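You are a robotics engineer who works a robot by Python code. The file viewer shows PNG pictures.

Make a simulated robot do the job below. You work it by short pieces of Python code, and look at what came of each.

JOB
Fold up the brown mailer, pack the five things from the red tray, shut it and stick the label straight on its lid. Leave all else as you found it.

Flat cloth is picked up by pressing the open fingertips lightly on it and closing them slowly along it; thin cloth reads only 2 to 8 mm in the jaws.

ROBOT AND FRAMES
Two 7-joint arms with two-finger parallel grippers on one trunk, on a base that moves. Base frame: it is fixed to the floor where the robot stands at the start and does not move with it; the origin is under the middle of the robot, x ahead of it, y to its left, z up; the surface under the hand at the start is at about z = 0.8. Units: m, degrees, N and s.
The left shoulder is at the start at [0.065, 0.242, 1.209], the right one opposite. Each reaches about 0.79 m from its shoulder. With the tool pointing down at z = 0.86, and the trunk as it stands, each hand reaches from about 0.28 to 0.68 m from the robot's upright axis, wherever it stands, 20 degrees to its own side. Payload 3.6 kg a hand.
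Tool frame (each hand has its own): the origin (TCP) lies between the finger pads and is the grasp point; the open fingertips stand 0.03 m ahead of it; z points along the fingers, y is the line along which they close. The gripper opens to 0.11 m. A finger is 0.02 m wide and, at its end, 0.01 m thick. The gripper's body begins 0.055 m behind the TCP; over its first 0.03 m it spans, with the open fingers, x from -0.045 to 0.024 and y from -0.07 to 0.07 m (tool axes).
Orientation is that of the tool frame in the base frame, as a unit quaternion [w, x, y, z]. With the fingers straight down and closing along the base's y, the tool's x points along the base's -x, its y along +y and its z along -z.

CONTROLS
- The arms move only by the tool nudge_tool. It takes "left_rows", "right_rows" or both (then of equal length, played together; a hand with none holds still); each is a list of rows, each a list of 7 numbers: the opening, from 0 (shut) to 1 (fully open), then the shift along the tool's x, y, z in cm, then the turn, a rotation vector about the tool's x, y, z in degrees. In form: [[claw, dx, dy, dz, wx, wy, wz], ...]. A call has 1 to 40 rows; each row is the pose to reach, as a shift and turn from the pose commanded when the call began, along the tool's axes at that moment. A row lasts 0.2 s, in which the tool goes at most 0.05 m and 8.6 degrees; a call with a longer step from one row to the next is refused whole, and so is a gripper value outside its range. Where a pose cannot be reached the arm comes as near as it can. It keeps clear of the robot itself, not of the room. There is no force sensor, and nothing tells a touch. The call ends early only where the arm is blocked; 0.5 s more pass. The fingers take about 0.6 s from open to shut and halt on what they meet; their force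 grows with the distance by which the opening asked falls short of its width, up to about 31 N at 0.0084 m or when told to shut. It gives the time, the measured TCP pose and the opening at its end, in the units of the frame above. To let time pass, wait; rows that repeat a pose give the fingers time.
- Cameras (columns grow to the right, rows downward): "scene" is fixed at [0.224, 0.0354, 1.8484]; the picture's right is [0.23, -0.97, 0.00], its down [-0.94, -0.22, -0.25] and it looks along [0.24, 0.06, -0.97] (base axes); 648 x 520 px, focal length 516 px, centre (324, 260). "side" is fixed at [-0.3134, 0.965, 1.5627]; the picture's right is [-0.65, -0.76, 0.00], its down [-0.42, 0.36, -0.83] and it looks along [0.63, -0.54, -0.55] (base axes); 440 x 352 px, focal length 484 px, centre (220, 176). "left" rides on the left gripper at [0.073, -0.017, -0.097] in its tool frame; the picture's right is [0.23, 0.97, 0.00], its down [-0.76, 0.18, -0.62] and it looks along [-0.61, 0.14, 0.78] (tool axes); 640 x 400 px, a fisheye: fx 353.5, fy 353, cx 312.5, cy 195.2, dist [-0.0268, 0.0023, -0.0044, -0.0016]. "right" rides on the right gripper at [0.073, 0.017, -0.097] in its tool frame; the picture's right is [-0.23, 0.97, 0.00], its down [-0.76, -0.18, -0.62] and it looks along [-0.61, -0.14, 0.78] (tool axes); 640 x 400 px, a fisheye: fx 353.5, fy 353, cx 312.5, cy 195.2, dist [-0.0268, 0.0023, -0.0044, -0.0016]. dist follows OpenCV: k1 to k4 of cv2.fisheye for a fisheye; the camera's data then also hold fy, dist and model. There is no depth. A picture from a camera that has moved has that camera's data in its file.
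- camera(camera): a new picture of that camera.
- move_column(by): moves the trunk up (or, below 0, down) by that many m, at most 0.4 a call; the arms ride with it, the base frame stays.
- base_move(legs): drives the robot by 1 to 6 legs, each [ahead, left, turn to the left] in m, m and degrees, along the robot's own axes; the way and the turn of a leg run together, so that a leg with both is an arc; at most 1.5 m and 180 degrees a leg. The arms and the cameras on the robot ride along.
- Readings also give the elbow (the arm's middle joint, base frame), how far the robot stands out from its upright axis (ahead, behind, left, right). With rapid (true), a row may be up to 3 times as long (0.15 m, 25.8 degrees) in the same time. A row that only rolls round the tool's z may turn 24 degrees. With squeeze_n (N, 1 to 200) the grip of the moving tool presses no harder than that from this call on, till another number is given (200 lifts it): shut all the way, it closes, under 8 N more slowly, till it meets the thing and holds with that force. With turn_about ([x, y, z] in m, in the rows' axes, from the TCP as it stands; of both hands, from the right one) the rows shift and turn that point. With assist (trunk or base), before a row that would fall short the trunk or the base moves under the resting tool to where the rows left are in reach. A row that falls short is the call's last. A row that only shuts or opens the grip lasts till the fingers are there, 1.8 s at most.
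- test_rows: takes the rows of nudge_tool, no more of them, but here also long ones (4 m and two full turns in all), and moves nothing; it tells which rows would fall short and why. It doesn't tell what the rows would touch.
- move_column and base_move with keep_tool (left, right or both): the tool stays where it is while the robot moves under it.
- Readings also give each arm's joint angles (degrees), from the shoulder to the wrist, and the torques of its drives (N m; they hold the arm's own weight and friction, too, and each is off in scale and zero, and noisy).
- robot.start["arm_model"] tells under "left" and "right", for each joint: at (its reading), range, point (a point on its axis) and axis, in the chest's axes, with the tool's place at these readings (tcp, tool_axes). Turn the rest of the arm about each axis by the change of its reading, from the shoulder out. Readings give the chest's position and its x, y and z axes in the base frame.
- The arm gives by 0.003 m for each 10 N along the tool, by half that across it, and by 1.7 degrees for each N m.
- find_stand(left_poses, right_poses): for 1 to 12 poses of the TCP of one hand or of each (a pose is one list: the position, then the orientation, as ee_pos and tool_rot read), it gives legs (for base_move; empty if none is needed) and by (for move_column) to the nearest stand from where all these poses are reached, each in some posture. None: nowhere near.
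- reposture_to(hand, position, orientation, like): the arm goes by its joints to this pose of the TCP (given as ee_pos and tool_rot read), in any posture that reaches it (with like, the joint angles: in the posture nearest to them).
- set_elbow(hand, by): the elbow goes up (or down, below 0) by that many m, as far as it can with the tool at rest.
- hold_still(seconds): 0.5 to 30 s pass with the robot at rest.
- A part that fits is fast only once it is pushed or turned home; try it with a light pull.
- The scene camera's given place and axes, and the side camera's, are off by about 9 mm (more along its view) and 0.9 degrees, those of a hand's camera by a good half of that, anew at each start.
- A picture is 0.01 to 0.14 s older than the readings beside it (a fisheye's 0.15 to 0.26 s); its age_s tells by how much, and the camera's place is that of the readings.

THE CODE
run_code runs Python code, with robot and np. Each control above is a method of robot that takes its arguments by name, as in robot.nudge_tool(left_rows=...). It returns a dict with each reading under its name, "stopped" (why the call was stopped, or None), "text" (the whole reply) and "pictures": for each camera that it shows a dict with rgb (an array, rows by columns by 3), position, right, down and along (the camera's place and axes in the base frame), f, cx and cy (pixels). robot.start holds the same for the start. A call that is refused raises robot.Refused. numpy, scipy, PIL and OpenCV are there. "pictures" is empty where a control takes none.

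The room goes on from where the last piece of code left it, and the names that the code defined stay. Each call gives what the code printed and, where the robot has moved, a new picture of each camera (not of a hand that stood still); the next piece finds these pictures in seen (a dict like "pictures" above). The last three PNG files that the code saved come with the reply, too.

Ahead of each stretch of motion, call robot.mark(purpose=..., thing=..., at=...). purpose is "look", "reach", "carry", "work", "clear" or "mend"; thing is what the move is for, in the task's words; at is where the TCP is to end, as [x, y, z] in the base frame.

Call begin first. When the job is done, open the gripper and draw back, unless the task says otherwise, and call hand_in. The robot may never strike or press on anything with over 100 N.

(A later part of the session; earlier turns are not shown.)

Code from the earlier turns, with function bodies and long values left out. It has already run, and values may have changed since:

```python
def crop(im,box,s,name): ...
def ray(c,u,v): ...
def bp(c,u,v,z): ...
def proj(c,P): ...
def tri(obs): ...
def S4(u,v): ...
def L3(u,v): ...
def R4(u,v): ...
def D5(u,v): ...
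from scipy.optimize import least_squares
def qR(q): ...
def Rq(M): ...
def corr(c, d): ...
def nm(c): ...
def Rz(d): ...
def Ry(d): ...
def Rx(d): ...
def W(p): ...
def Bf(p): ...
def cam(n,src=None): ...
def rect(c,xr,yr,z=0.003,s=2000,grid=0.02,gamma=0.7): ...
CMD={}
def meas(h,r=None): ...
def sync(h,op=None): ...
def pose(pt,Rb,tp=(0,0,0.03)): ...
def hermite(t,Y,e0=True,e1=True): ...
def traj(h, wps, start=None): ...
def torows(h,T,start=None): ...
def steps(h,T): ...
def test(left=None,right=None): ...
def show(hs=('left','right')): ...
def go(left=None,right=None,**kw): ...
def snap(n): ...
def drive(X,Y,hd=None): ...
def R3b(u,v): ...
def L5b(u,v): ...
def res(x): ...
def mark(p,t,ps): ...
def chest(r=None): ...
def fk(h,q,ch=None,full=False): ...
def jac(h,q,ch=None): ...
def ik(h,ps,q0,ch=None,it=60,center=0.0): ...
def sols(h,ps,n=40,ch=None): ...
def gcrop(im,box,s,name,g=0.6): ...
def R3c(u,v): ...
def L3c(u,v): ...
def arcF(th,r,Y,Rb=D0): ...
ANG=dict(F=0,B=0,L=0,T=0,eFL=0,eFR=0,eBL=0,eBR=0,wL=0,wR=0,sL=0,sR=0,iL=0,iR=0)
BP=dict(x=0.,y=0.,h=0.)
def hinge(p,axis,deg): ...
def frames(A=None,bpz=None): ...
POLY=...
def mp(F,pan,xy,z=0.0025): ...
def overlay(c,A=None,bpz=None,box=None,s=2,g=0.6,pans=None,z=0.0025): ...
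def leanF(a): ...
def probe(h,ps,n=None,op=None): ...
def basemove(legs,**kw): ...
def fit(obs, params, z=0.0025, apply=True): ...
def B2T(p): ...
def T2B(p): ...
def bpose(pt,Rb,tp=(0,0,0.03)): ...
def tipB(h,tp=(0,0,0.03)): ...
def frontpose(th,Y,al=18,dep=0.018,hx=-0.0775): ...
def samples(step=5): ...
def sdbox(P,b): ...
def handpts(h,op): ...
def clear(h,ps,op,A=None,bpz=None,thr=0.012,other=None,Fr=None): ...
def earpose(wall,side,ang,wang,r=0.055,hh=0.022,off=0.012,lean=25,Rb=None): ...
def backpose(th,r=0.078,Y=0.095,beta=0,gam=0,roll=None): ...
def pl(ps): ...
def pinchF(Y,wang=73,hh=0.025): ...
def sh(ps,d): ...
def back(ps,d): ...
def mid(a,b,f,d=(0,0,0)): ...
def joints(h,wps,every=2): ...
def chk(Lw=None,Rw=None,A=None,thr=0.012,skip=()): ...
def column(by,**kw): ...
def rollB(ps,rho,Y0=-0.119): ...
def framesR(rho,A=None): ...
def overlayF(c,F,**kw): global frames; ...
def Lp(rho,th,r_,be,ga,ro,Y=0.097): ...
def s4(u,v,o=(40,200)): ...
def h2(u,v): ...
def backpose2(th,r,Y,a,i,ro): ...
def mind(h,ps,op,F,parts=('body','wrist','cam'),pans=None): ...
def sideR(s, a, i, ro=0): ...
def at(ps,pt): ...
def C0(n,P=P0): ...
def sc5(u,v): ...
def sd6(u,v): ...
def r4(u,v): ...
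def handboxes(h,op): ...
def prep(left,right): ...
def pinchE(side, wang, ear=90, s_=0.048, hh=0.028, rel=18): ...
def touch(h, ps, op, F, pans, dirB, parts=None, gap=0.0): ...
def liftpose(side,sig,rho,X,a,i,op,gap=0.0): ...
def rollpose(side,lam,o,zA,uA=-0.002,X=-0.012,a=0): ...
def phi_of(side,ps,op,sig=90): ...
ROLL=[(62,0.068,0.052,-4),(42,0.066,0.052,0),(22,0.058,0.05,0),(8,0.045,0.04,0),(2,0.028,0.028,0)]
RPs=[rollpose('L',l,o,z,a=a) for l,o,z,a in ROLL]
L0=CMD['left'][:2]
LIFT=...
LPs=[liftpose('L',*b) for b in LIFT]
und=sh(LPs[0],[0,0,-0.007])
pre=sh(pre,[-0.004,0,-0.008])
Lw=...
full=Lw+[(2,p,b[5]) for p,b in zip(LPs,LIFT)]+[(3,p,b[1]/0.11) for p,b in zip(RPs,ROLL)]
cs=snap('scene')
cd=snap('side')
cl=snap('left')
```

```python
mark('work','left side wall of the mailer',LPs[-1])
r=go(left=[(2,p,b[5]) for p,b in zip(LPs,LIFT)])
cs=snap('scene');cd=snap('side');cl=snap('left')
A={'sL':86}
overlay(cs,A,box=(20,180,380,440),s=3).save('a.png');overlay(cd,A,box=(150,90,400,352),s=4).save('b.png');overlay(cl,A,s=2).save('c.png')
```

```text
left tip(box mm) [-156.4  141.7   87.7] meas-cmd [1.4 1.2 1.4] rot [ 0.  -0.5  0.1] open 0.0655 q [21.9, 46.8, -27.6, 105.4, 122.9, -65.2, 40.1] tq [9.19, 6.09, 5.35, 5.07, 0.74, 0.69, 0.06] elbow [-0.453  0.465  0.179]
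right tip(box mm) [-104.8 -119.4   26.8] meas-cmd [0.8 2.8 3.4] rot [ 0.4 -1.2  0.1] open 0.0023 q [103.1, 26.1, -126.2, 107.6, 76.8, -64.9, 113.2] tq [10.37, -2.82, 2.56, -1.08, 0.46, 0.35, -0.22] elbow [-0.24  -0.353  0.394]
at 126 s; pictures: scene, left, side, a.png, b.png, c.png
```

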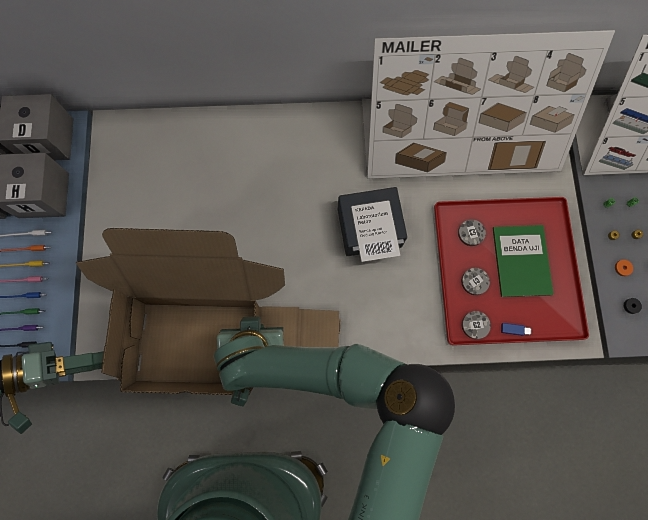

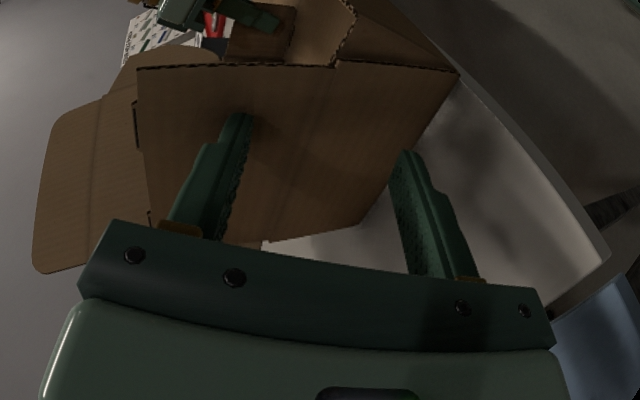

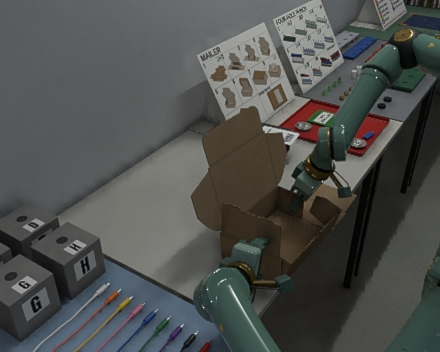

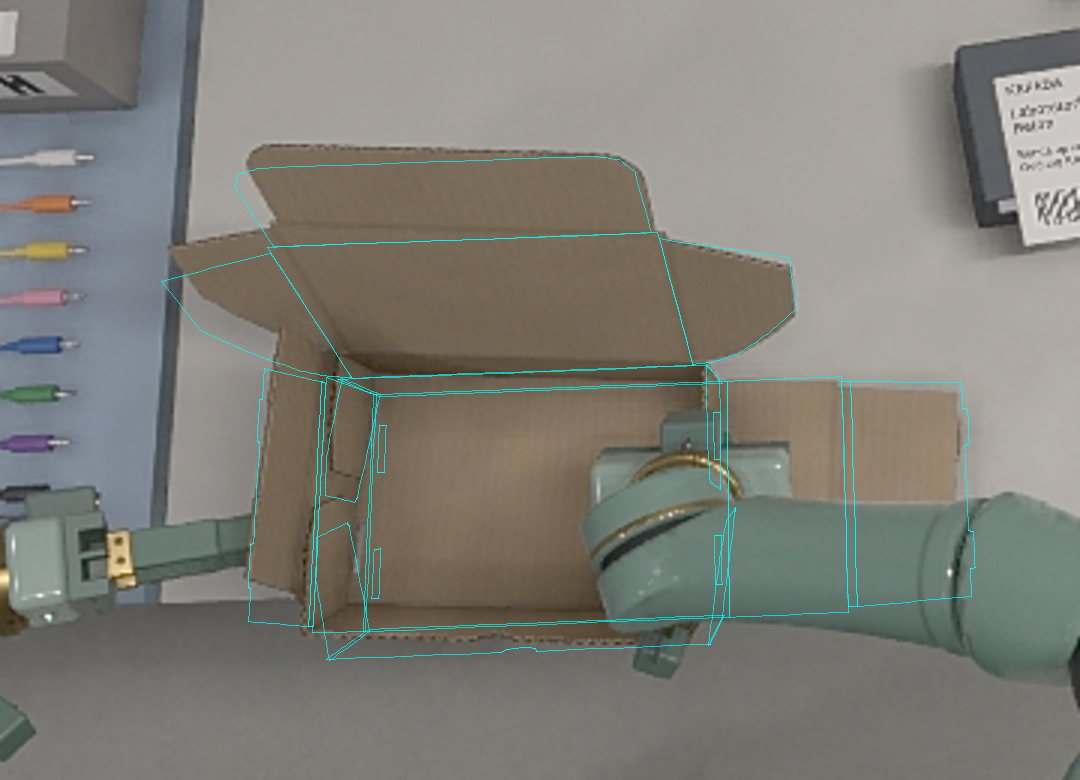

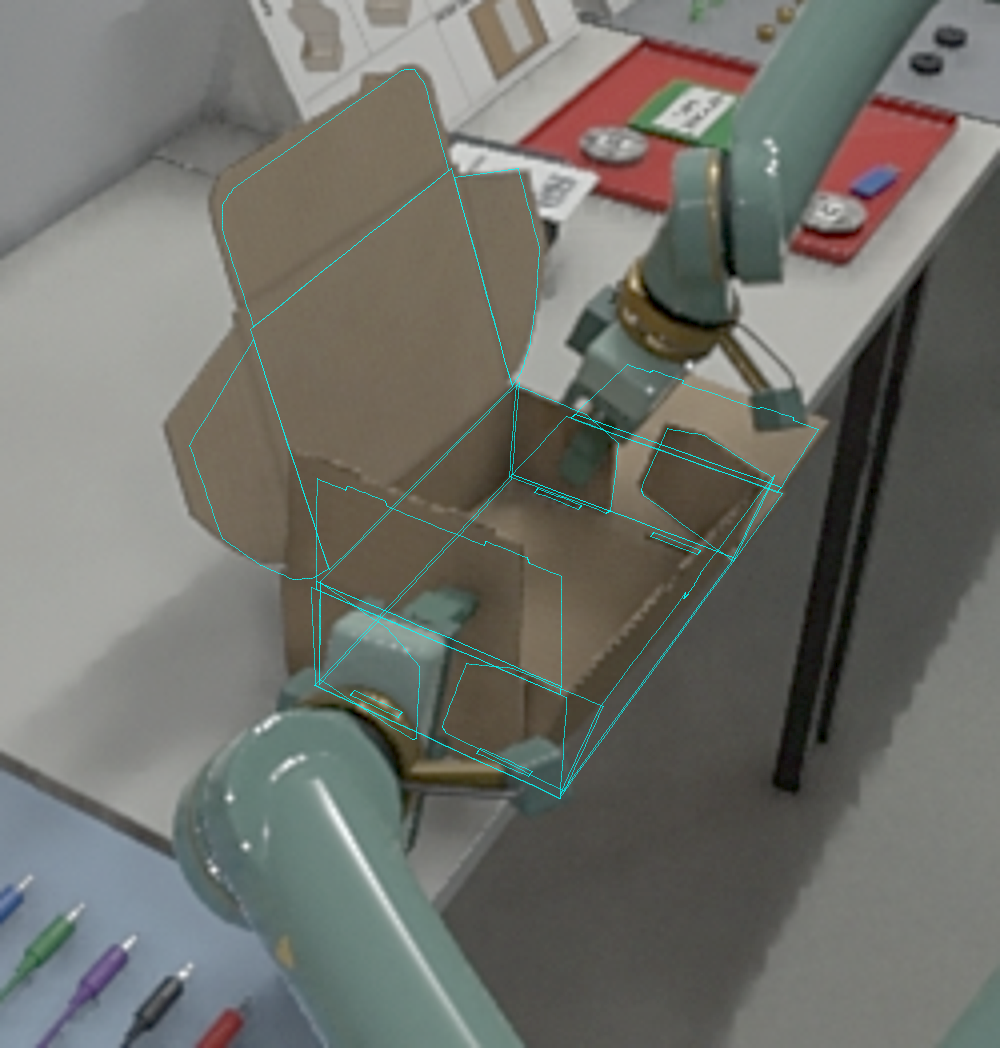

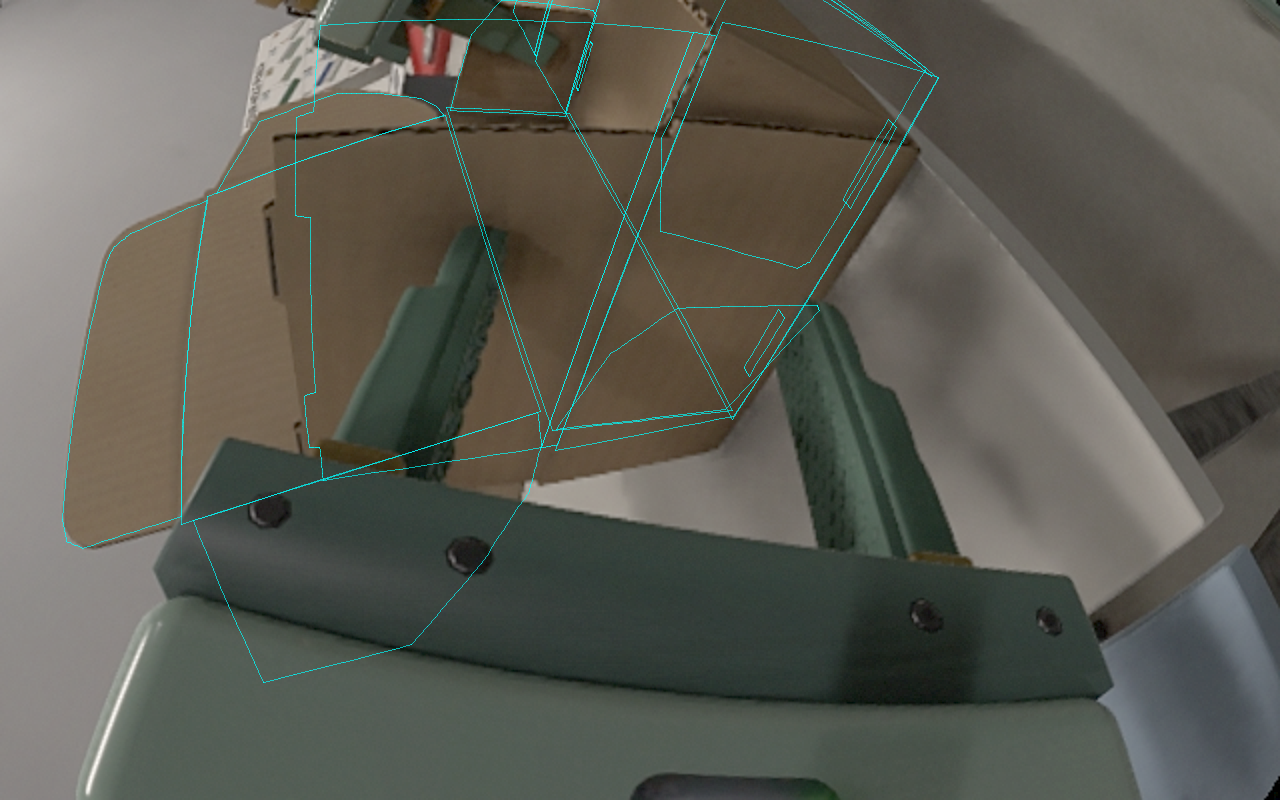

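```python
print({k:POLY[k] for k in ['wL','wR','sL','iL','iR','sR','eFL','eBL','F','T']})
crop(cs['rgb'],(60,215,350,410),4,'a.png');crop(cd['rgb'],(180,100,370,300),6,'b.png');crop(cl['rgb'],(100,0,500,260),3,'c.png')
```

```text
{'wL': [(156.5, 106.5), (159, 120), (168, 136), (190, 156), (219, 176), (274, 176), (298, 106.5)], 'wR': [(156.5, -106.5), (159, -120), (168, -136), (190, -156), (219, -176), (274, -176), (298, -106.5)], 'sL': [(-77.5, 119), (-77.5, 196.5), (77.5, 196.5), (77.5, 119)], 'iL': [(-74, 202.5), (-70.5, 277.3), (-53, 277.3), (-52, 280.5), (-29, 280.5), (-28, 277.3), (28, 277.3), (29, 280.5), (52, 280.5), (53, 277.3), (70.5, 277.3), (74, 202.5)], 'iR': [(-74, -202.5), (-70.5, -277.3), (-53, -277.3), (-52, -280.5), (-29, -280.5), (-28, -277.3), (28, -277.3), (29, -280.5), (52, -280.5), (53, -277.3), (70.5, -277.3), (74, -202.5)], 'sR': [(-77.5, -119), (-77.5, -196.5), (77.5, -196.5), (77.5, -119)], 'eFL': [(-80, 115.5), (-80, 185), (-83, 188), (-136, 188), (-148.5, 165), (-152, 115.5)], 'eBL': [(80, 115.5), (80, 185), (83, 188), (136, 188), (148.5, 165), (152, 115.5)], 'F': [(-77.5, -115.5), (-153.5, -115.5), (-153.5, -11), (-146, -8), (-143, 0), (-146, 8), (-153.5, 11), (-153.5, 115.5), (-77.5, 115.5)], 'T': [(304, -103), (360, -103), (371, -97), (375, -85), (375, 85), (371, 97), (360, 103), (304, 103)]}
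at 126 s; pictures: a.png, b.png, c.png
```

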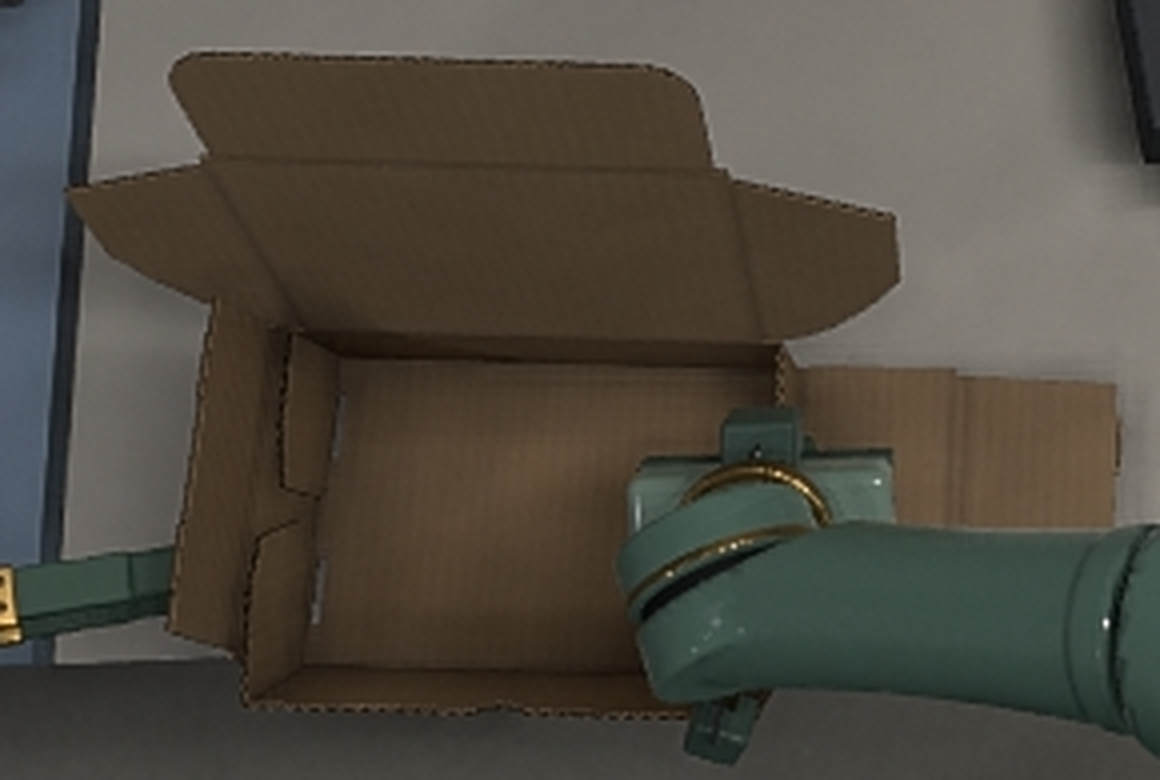

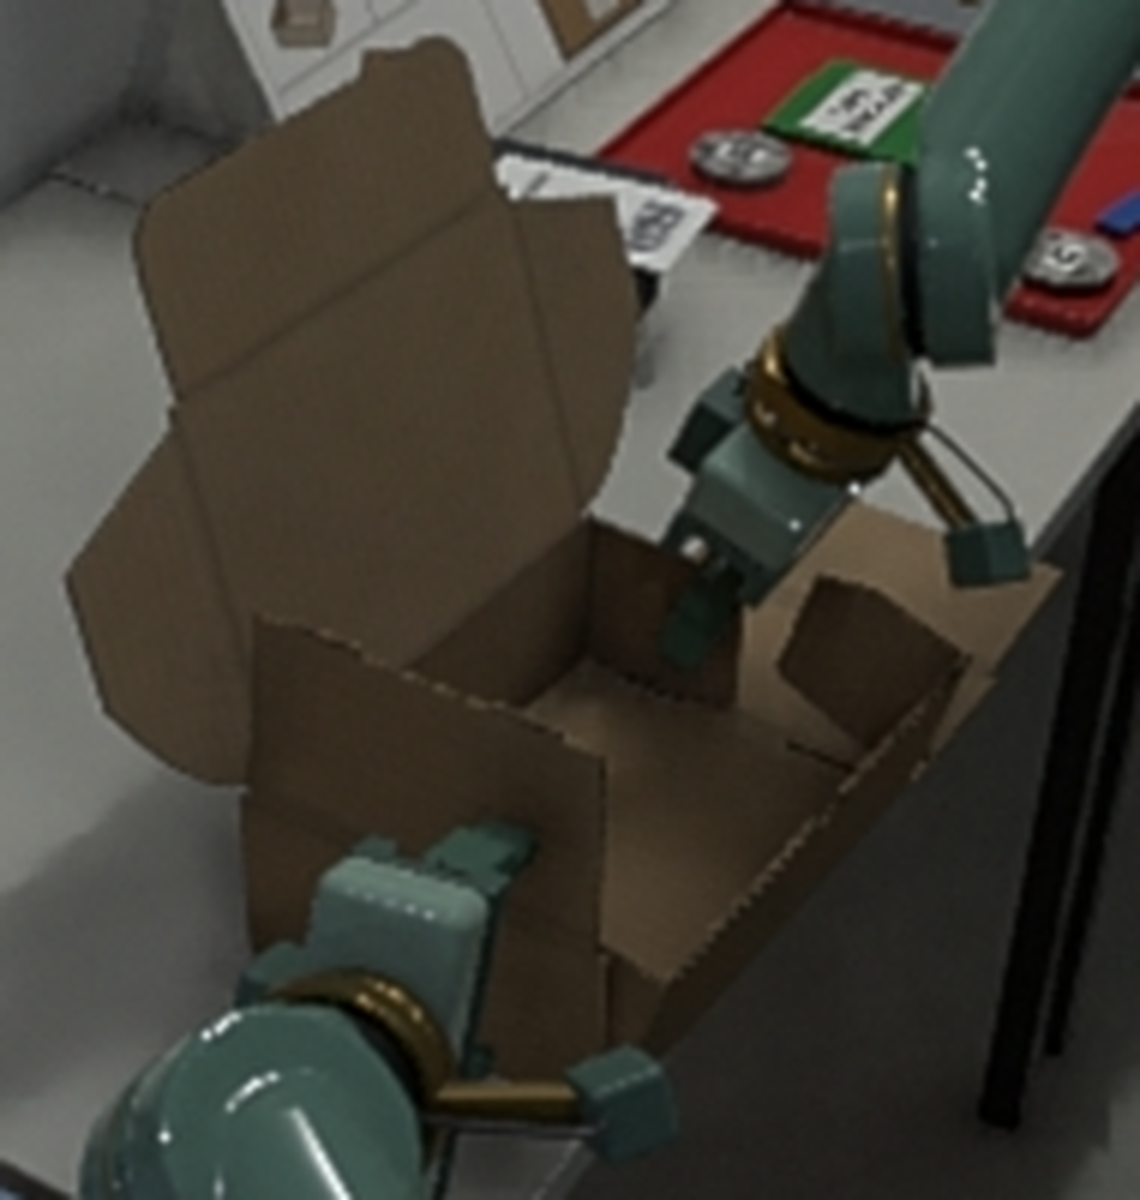

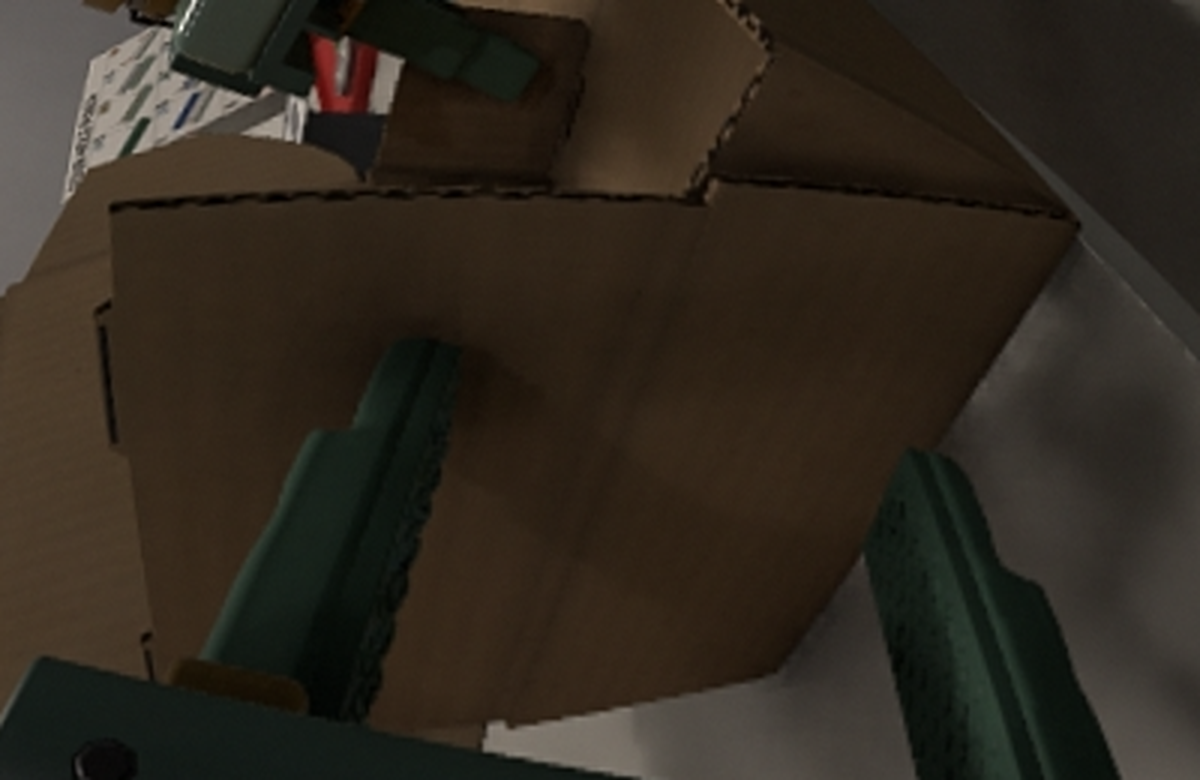

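```python
S=lambda u,v:(60+u/4-.5,215+v/4-.5);Dd=lambda u,v:(180+u/6-.5,100+v/6-.5);Lc=lambda u,v:(100+u/3-.5,v/3-.5)
obs=[(cs,'wL',(274,176),S(66,190)),(cs,'wR',(274,-176),S(895,215)),(cs,'wR',(219,-176),S(900,282)),(cs,'iR',(70.5,-277.3),S(1115,384)),(cs,'sR',(77.5,-196.5),S(955,370)),
(cs,'iL',(-70.5,277.3),S(168,628)),(cs,'iL',(70.5,277.3),S(214,302)),(cs,'F',(-153.5,115.5),S(246,705)),(cs,'base',(-56.5,112),S(316,624)),(cs,'base',(56.5,112),S(342,396)),
(cd,'wL',(274,176),Dd(66,580)),(cd,'iR',(-70.5,-277.3),Dd(1060,570)),(cd,'iL',(70.5,277.3),Dd(256,616)),(cd,'iL',(-70.5,277.3),Dd(604,758)),(cd,'F',(-153.5,115.5),Dd(665,982)),(cd,'F',(-153.5,-115.5),Dd(966,657)),
(cl,'iL',(-70.5,277.3),Lc(110,205)),(cl,'sL',(-77.5,196.5),Lc(712,177)),(cl,'sL',(-77.5,119),Lc(1078,220))]
ANG['sL']=86
fit(obs,['x','y','h','sL','iL','F','L','B'])
ANG['eFL']=ANG['eBL']=88
overlay(cs,box=(20,180,380,440),s=3).save('a.png');overlay(cd,box=(150,90,400,352),s=4).save('b.png');overlay(cl,s=2).save('c.png')
```

```text
{'x': np.float64(-121.4), 'y': np.float64(-2.0), 'h': np.float64(-3.8), 'sL': np.float64(90.0), 'iL': np.float64(-2.2), 'F': np.float64(73.2), 'L': np.float64(-21.6), 'B': np.float64(92.9)} res [ 0.1  0.2  0.8  0.2  1.2 -0.4  1.7 -0.6  1.9 -1.8  0.8  1.5  0.1 -0.3  1.7 -0.8  2.3 -2.7  2.3 -2.7 -0.2  0.5 -1.6  4.8  0.1  1.4 -0.8  4.  -0.6  3.1  0.1
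  2.1 18.8 -0.1 10.8 -0.7  2.8  5. ]
at 126 s; pictures: a.png, b.png, c.png
```

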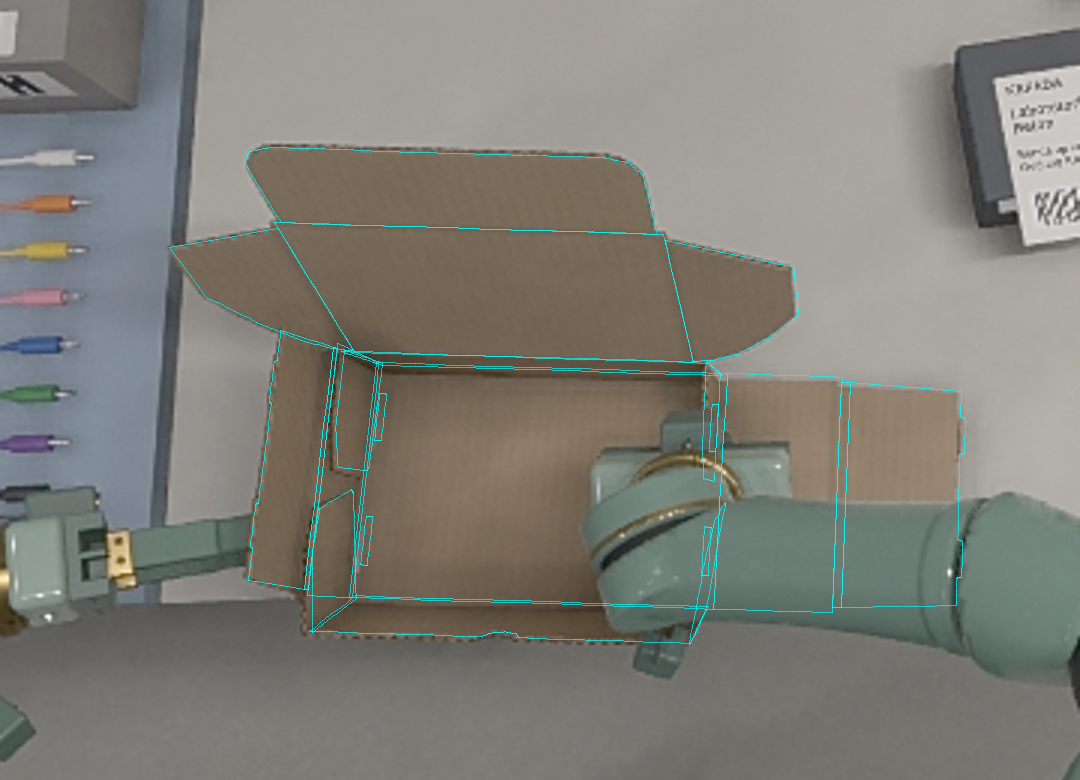

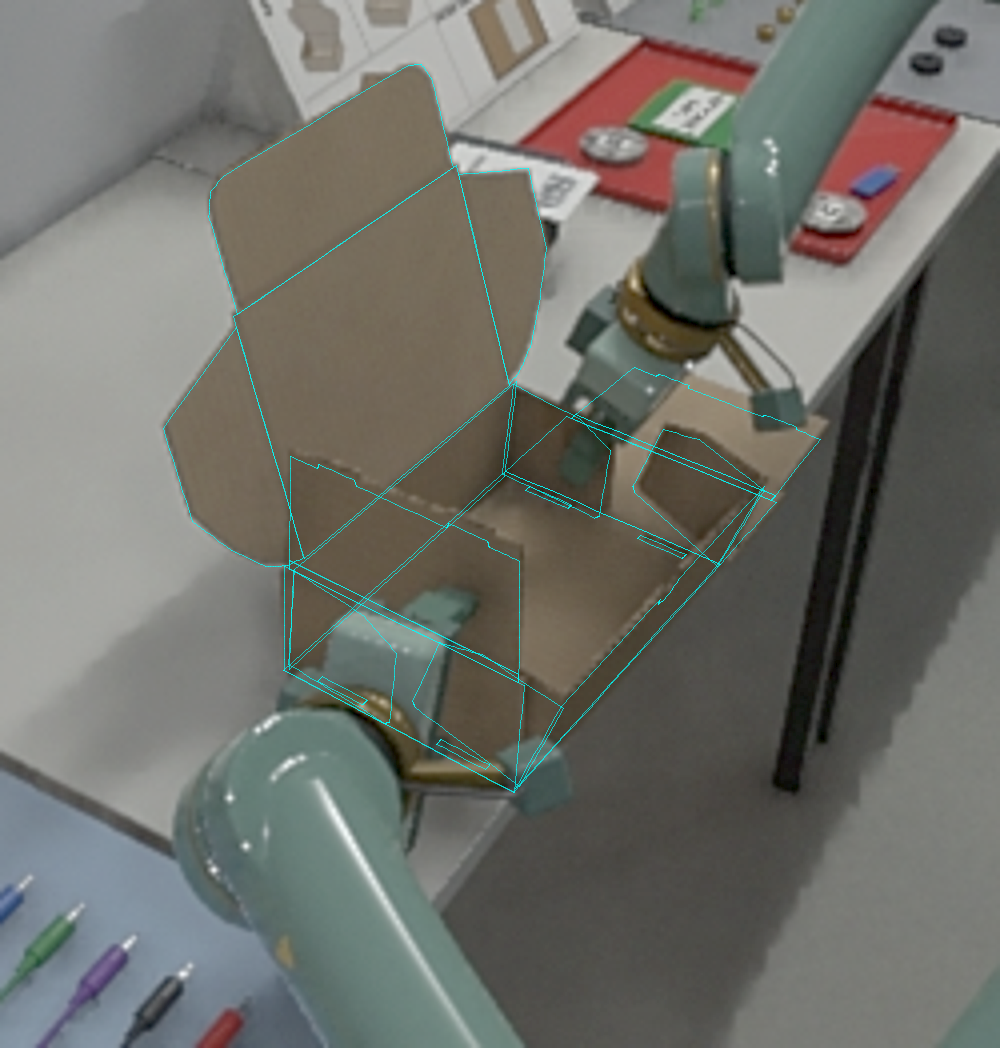

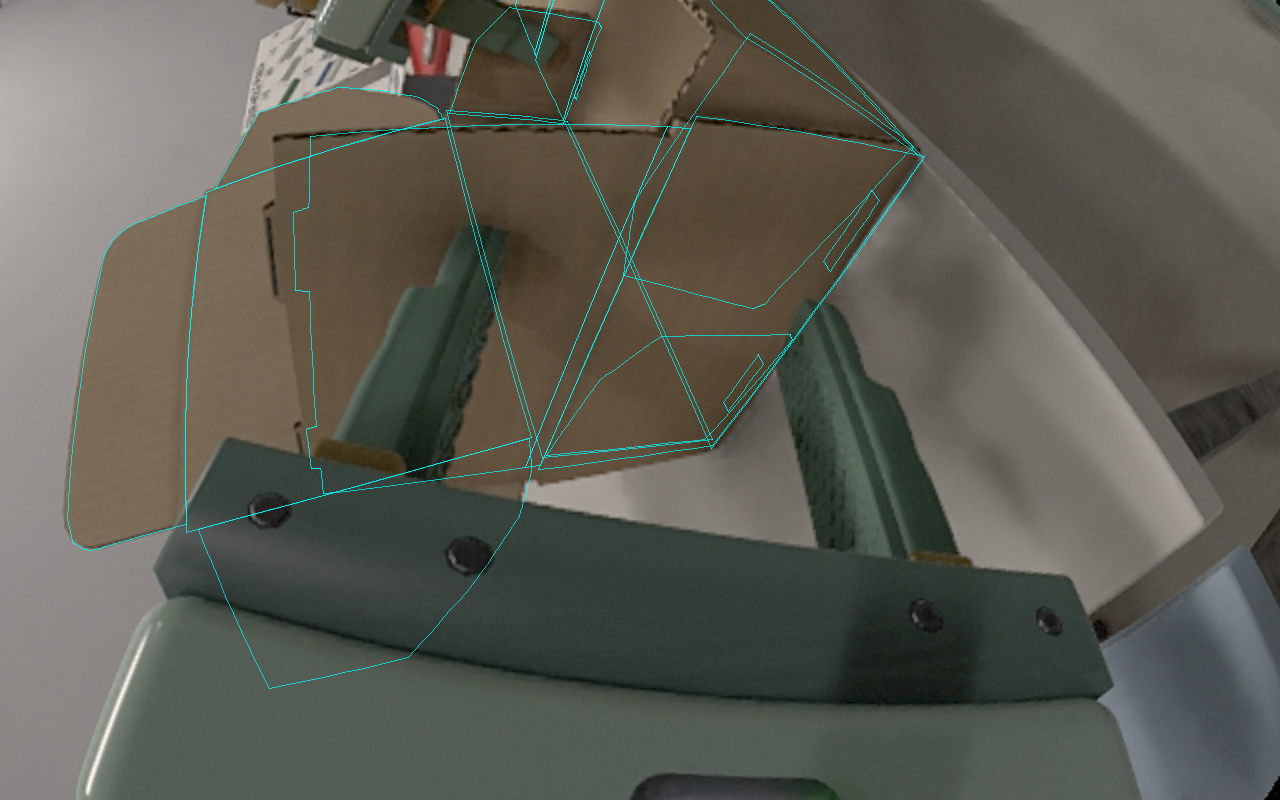

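```python
def frames(A=None,bpz=None):
    A={**ANG,**(A or {})}; b={**BP,**(bpz or {})}
    T0=np.eye(4);T0[:3,:3]=Rz(b['h'])@Ry(b.get('p',0))@Rx(b.get('r',0));T0[:3,3]=[b['x'],b['y'],b.get('z',0)]
    F={'base':T0}
    F['F']=T0@hinge((-77.5,0),(0,1,0),A['F']);F['B']=T0@hinge((77.5,0),(0,-1,0),A['B'])
    F['L']=F['B']@hinge((155.5,0),(0,-1,0),A['L']);F['T']=F['L']@hinge((304,0),(0,-1,0),A['T'])
    for n,s in(('L',1),('R',-1)):
        F['eF'+n]=F['F']@hinge((0,s*115.5),(s,0,0),A['eF'+n]);F['eB'+n]=F['B']@hinge((0,s*115.5),(s,0,0),A['eB'+n])
        F['w'+n]=F['L']@hinge((0,s*106.5),(s,0,0),A['w'+n])
        F['s'+n]=T0@hinge((0,s*119),(s,0,0),A['s'+n])
        F['p'+n]=F['s'+n]@hinge((0,s*196.5),(s,0,0),A['i'+n]/2)
        F['i'+n]=F['p'+n]@hinge((0,s*202.5),(s,0,0),A['i'+n]/2)
    return F
def fit(obs,params,z=0.0025,apply=True):
    sc=lambda k:1 if k in 'hpr' else 1000
    def un(v):
        d=dict(zip(params,v)); return {k:d[k] for k in d if k in ANG},{k:d[k]/sc(k) for k in d if k in BP}
    def f(v):
        F=frames(*un(v)); return np.concatenate([proj(o[0],W(mp(F,o[1],o[2],o[4] if len(o)>4 else z)))-o[3] for o in obs])
    v0=[ANG[k] if k in ANG else BP[k]*sc(k) for k in params]
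    s=least_squares(f,v0,loss='soft_l1',x_scale=1.0); a,b=un(s.x)
    if apply: ANG.update(a);BP.update(b)
    print({k:round(float(v),1) for k,v in zip(params,s.x)},'res',np.round(s.fun,1))
BP.update(z=0,p=0,r=0)
obs[-3:]=[o+(0.0,) for o in obs[-3:]]
obs+=[(cl,'sL',(77.5,119),Lc(778,672),0.0),(cl,'sL',(77.5,196.5),Lc(508,728),0.0)]
fit(obs,['x','y','h','z','p','r','sL','iL','F','L','B','sR'])
overlay(cs,box=(20,180,380,440),s=3).save('a.png');overlay(cd,box=(150,90,400,352),s=4).save('b.png');overlay(cl,s=2).save('c.png')
F=frames();print([np.round(mp(F,'base',q,0)*1000,1) for q in [(-77.5,119),(77.5,119),(-77.5,-119),(77.5,-119)]])
```

```text
{'x': -126.0, 'y': 0.0, 'h': -3.3, 'z': 4.1, 'p': 2.2, 'r': 0.6, 'sL': 87.7, 'iL': 4.4, 'F': 74.4, 'L': -24.3, 'B': 95.1, 'sR': 4.9} res [-0.6  0.4  0.7 -0.5  0.8  0.1  0.4 -0.5  0.5 -0.8  0.9  1.1  0.9 -0.7 -0.4 -0.2  0.1 -0.   0.4 -0.3 -0.1  0.2 -0.2  0.1  0.6 -0.1  0.1 -0.1  0.2 -0.1  0.3
 -0.3 -1.6  0.7  1.4  0.   1.9 -0.3 -0.6  0.7  0.1 -0.9]
[array([-196.3,  123.3,    8.4]), array([-41.7, 114.3,   2.5]), array([-210.2, -114.3,    5.7]), array([ -55.6, -123.3,   -0.2])]
at 126 s; pictures: a.png, b.png, c.png
```

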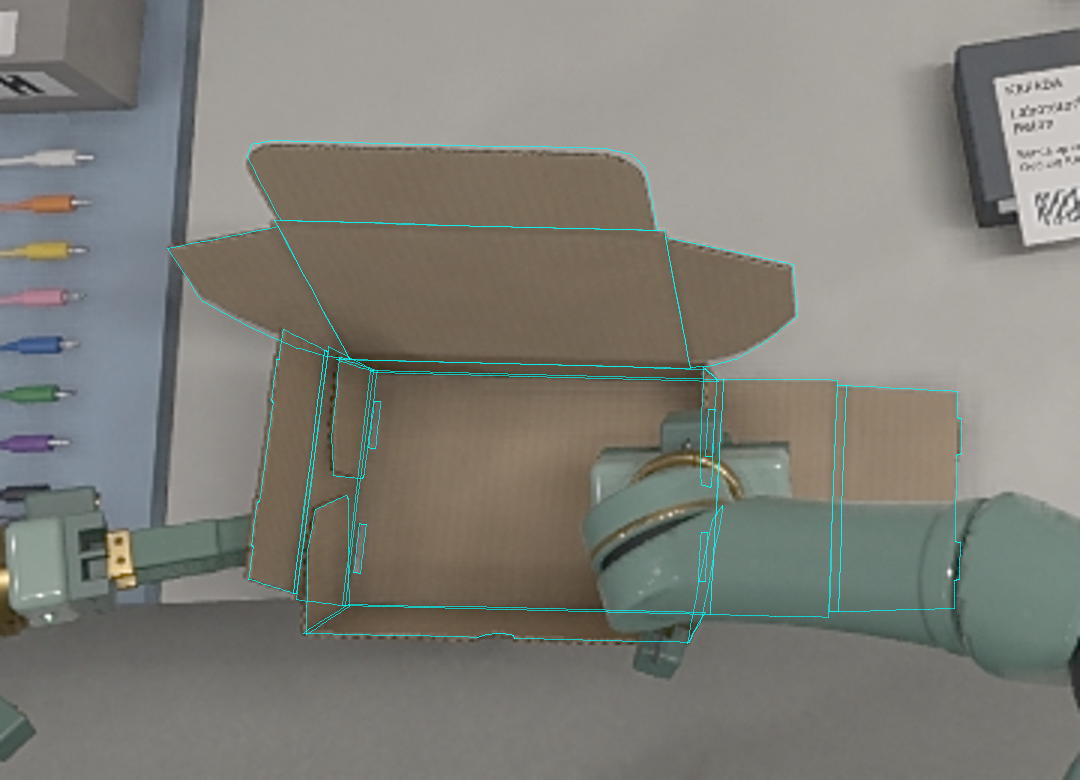

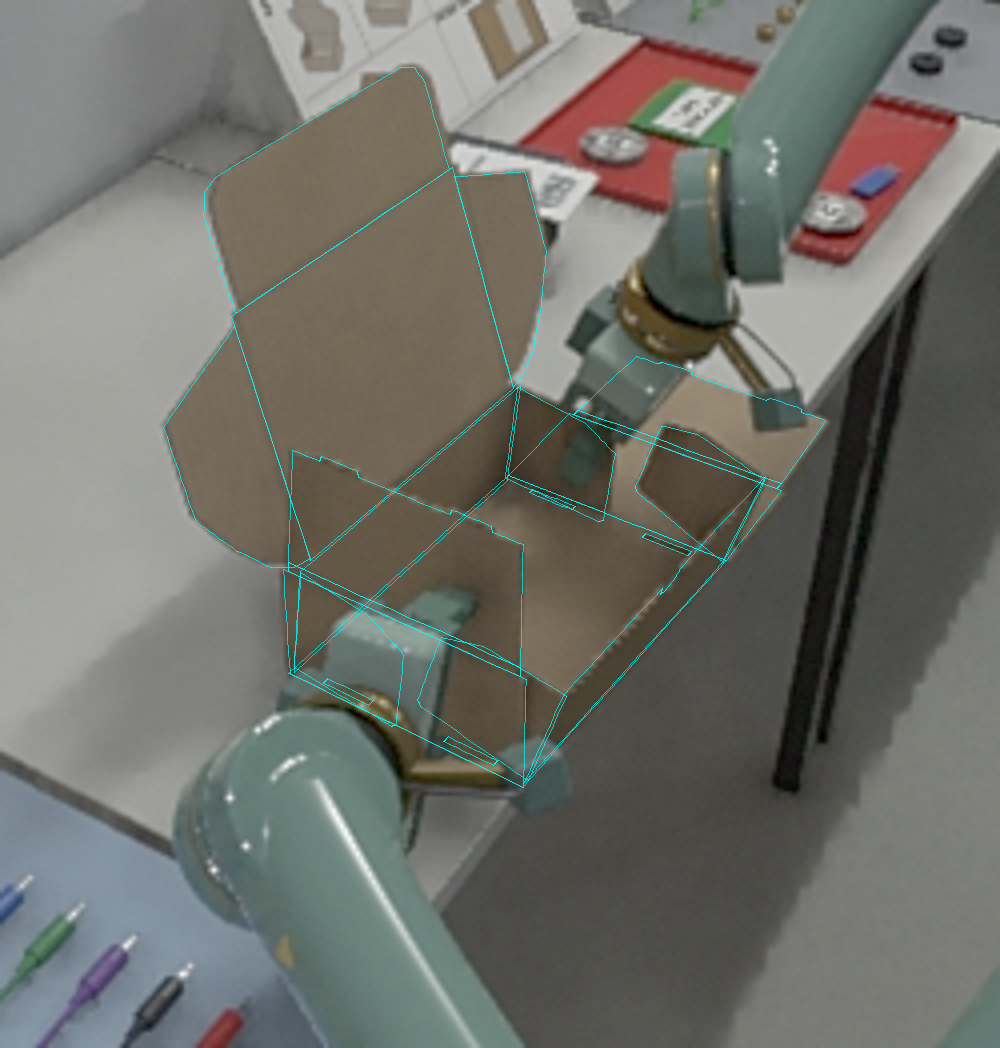

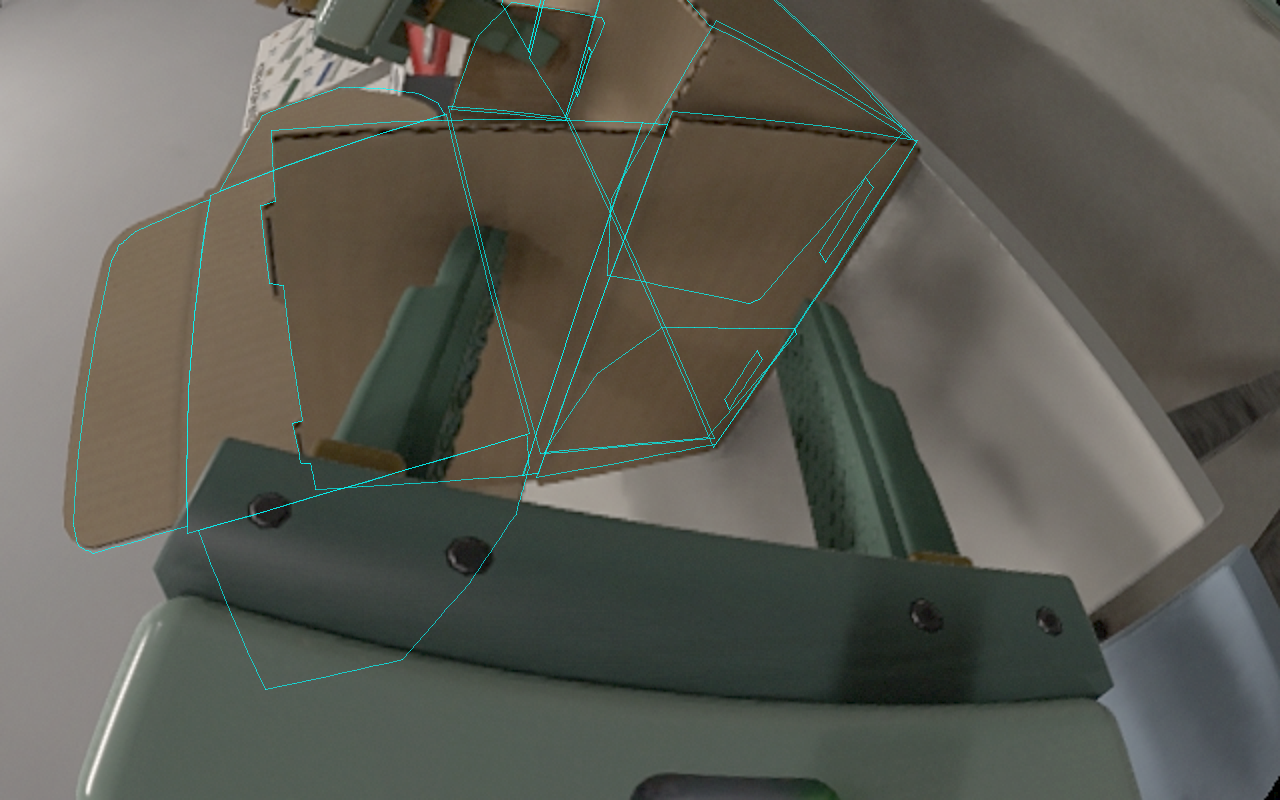

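```python
print(np.round(T2B(Bf(meas('left')[0]+meas('left')[1]@[0,-0.033,0.03]))*1000,1),np.round(T2B(Bf(meas('left')[0]+meas('left')[1]@[0,0.033,0.03]))*1000,1))
XS=[-0.030,-0.025,-0.022,-0.020,-0.018]
RPs=[rollpose('L',l,o,z+0.003,X=X,a=a) for (l,o,z,a),X in zip(ROLL,XS)]
for p,b in zip(RPs,ROLL):
    print(b,np.round(Bf(p[0]+p[1]@[0,0,0.03])*1000,1),clear('left',p,b[1]/0.11,{'sL':90,'iL':0},thr=0.012,other=CMD['right']))
test([(3,p,b[1]/0.11) for p,b in zip(RPs,ROLL)])
print(probe('left',RPs))
```

```text
[-35.7 126.7 117.9] [-41.5 152.8  57.6]
(62, 0.068, 0.052, -4) [-148.7  106.6   85. ] ['f+tip/eFL:3', 'f+tip/sL:1', 'f-tip/iL:1', 'f-/iL:-8']
(42, 0.066, 0.052, 0) [-145.3   97.8   77.1] ['f+tip/eFL:2', 'f+tip/sL:2', 'f-/iL:-9', 'body/iL:1']
(22, 0.058, 0.05, 0) [-142.5   95.2   63.9] ['f+tip/eFL:2', 'f+tip/sL:1', 'body/iL:-23', 'conn/iL:-4']
(8, 0.045, 0.04, 0) [-140.2   99.7   46.1] ['f+tip/eFL:2', 'f+/eFL:7', 'f+tip/sL:1', 'f+/sL:6', 'f+/pL:7', 'f+/iL:8', 'body/iL:-27', 'cam/iL:11', 'conn/iL:-14']
(2, 0.028, 0.028, 0) [-137.7  107.9   31.5] ['f+tip/eBL:10', 'f+/eBL:9', 'f+tip/eFL:2', 'f+/eFL:3', 'f+tip/sL:1', 'f+/sL:2', 'f+/pL:4', 'f+/iL:4', 'body/iL:-25', 'cam/iL:9', 'conn/iL:-14']
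left rows 15 max step [0.017 7.824]
every row is in reach
every row is in reach
at 126 s; pictures: scene, side
```

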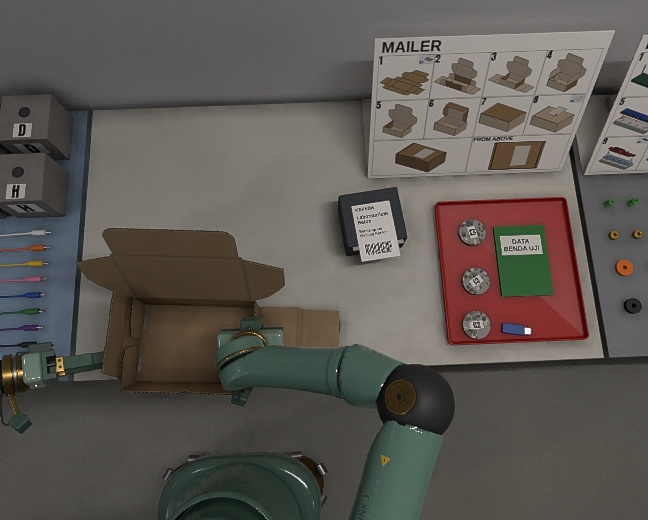

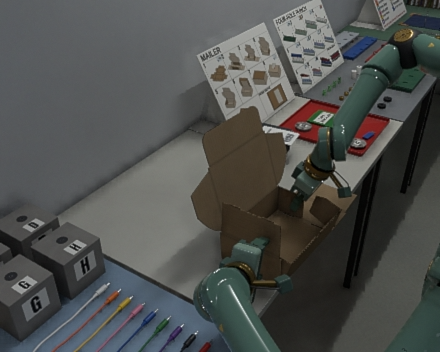

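```python
mark('work','left inner wall of the mailer',RPs[-1])
r=go(left=[(3,p,b[1]/0.11) for p,b in list(zip(RPs,ROLL))[:4]])
cs=snap('scene');cd=snap('side');cl=snap('left')
A={'sL':90,'iL':125}
overlay(cs,A,box=(20,180,380,440),s=3).save('a.png');overlay(cd,A,box=(150,90,400,352),s=4).save('b.png');overlay(cl,A,s=2).save('c.png')
```

```text
!! stopped in row 12 (left hand): the arm was blocked; the commanded pose is now the measured one time: 128.7
left_ee_pos: [0.2152, 0.3961, 0.902]
left_tool_rot: [0.01, -0.097, 0.99, -0.106]
left_opening: 0.051
left_joint angles: [66.9, 31.4, -67.7, 102.2, 105.7, -108.2, 94.6]
left_joint torques: [11.75, -0.33, 3.51, 2.23, 0.33, -0.04, 0.0]
left_elbow: [-0.002, 0.6318, 1.0529]
right_ee_pos: [0.2992, 0.1882, 0.8559]
right_tool_rot: [0.179, -0.132, 0.975, 0.025]
right_opening: 0.0023
right_joint angles: [103.1, 25.9, -126.2, 107.4, 76.2, -65.2, 113.6]
right_joint torques: [12.43, -3.0, 4.83, -0.93, 0.38, 0.53, -0.1]
right_elbow: [0.237, -0.0704, 1.196]
left joints allow a turn about the tool's z of: [280.0, -80.0]
trunk travel left (down, up): [-0.306, 0.458]
robot x, y, heading: [-0.2085, 0.1807, 15.1]
stands out: [0.523, 0.328, 0.453, 0.429]
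chest position: [-0.1573, 0.1944, 1.1907]
chest axes: [[0.9557, 0.2569, -0.1434], [-0.2596, 0.9657, 0.0], [0.1384, 0.0372, 0.9897]]
stopped in row 12 (left hand): the arm was blocked; the commanded pose is now the measured one
left tip(box mm) [-139.4   97.    72.7] meas-cmd [ 0.8 -2.7 26.5] rot [-4.2  0.3 -0.6] open 0.051 q [66.9, 31.4, -67.7, 102.2, 105.7, -108.2, 94.6] tq [11.75, -0.33, 3.51, 2.23, 0.33, -0.04, 0.0] elbow [-0.287  0.387  0.253]
right tip(box mm) [-101.3 -119.2   27.9] meas-cmd [4.2 3.  4.5] rot [ 0.1 -1.8  0.1] open 0.0023 q [103.1, 25.9, -126.2, 107.4, 76.2, -65.2, 113.6] tq [12.43, -3.0, 4.83, -0.93, 0.38, 0.53, -0.1] elbow [-0.239 -0.353  0.396]
at 129 s; pictures: scene, right, left, side, a.png, b.png, c.png
```

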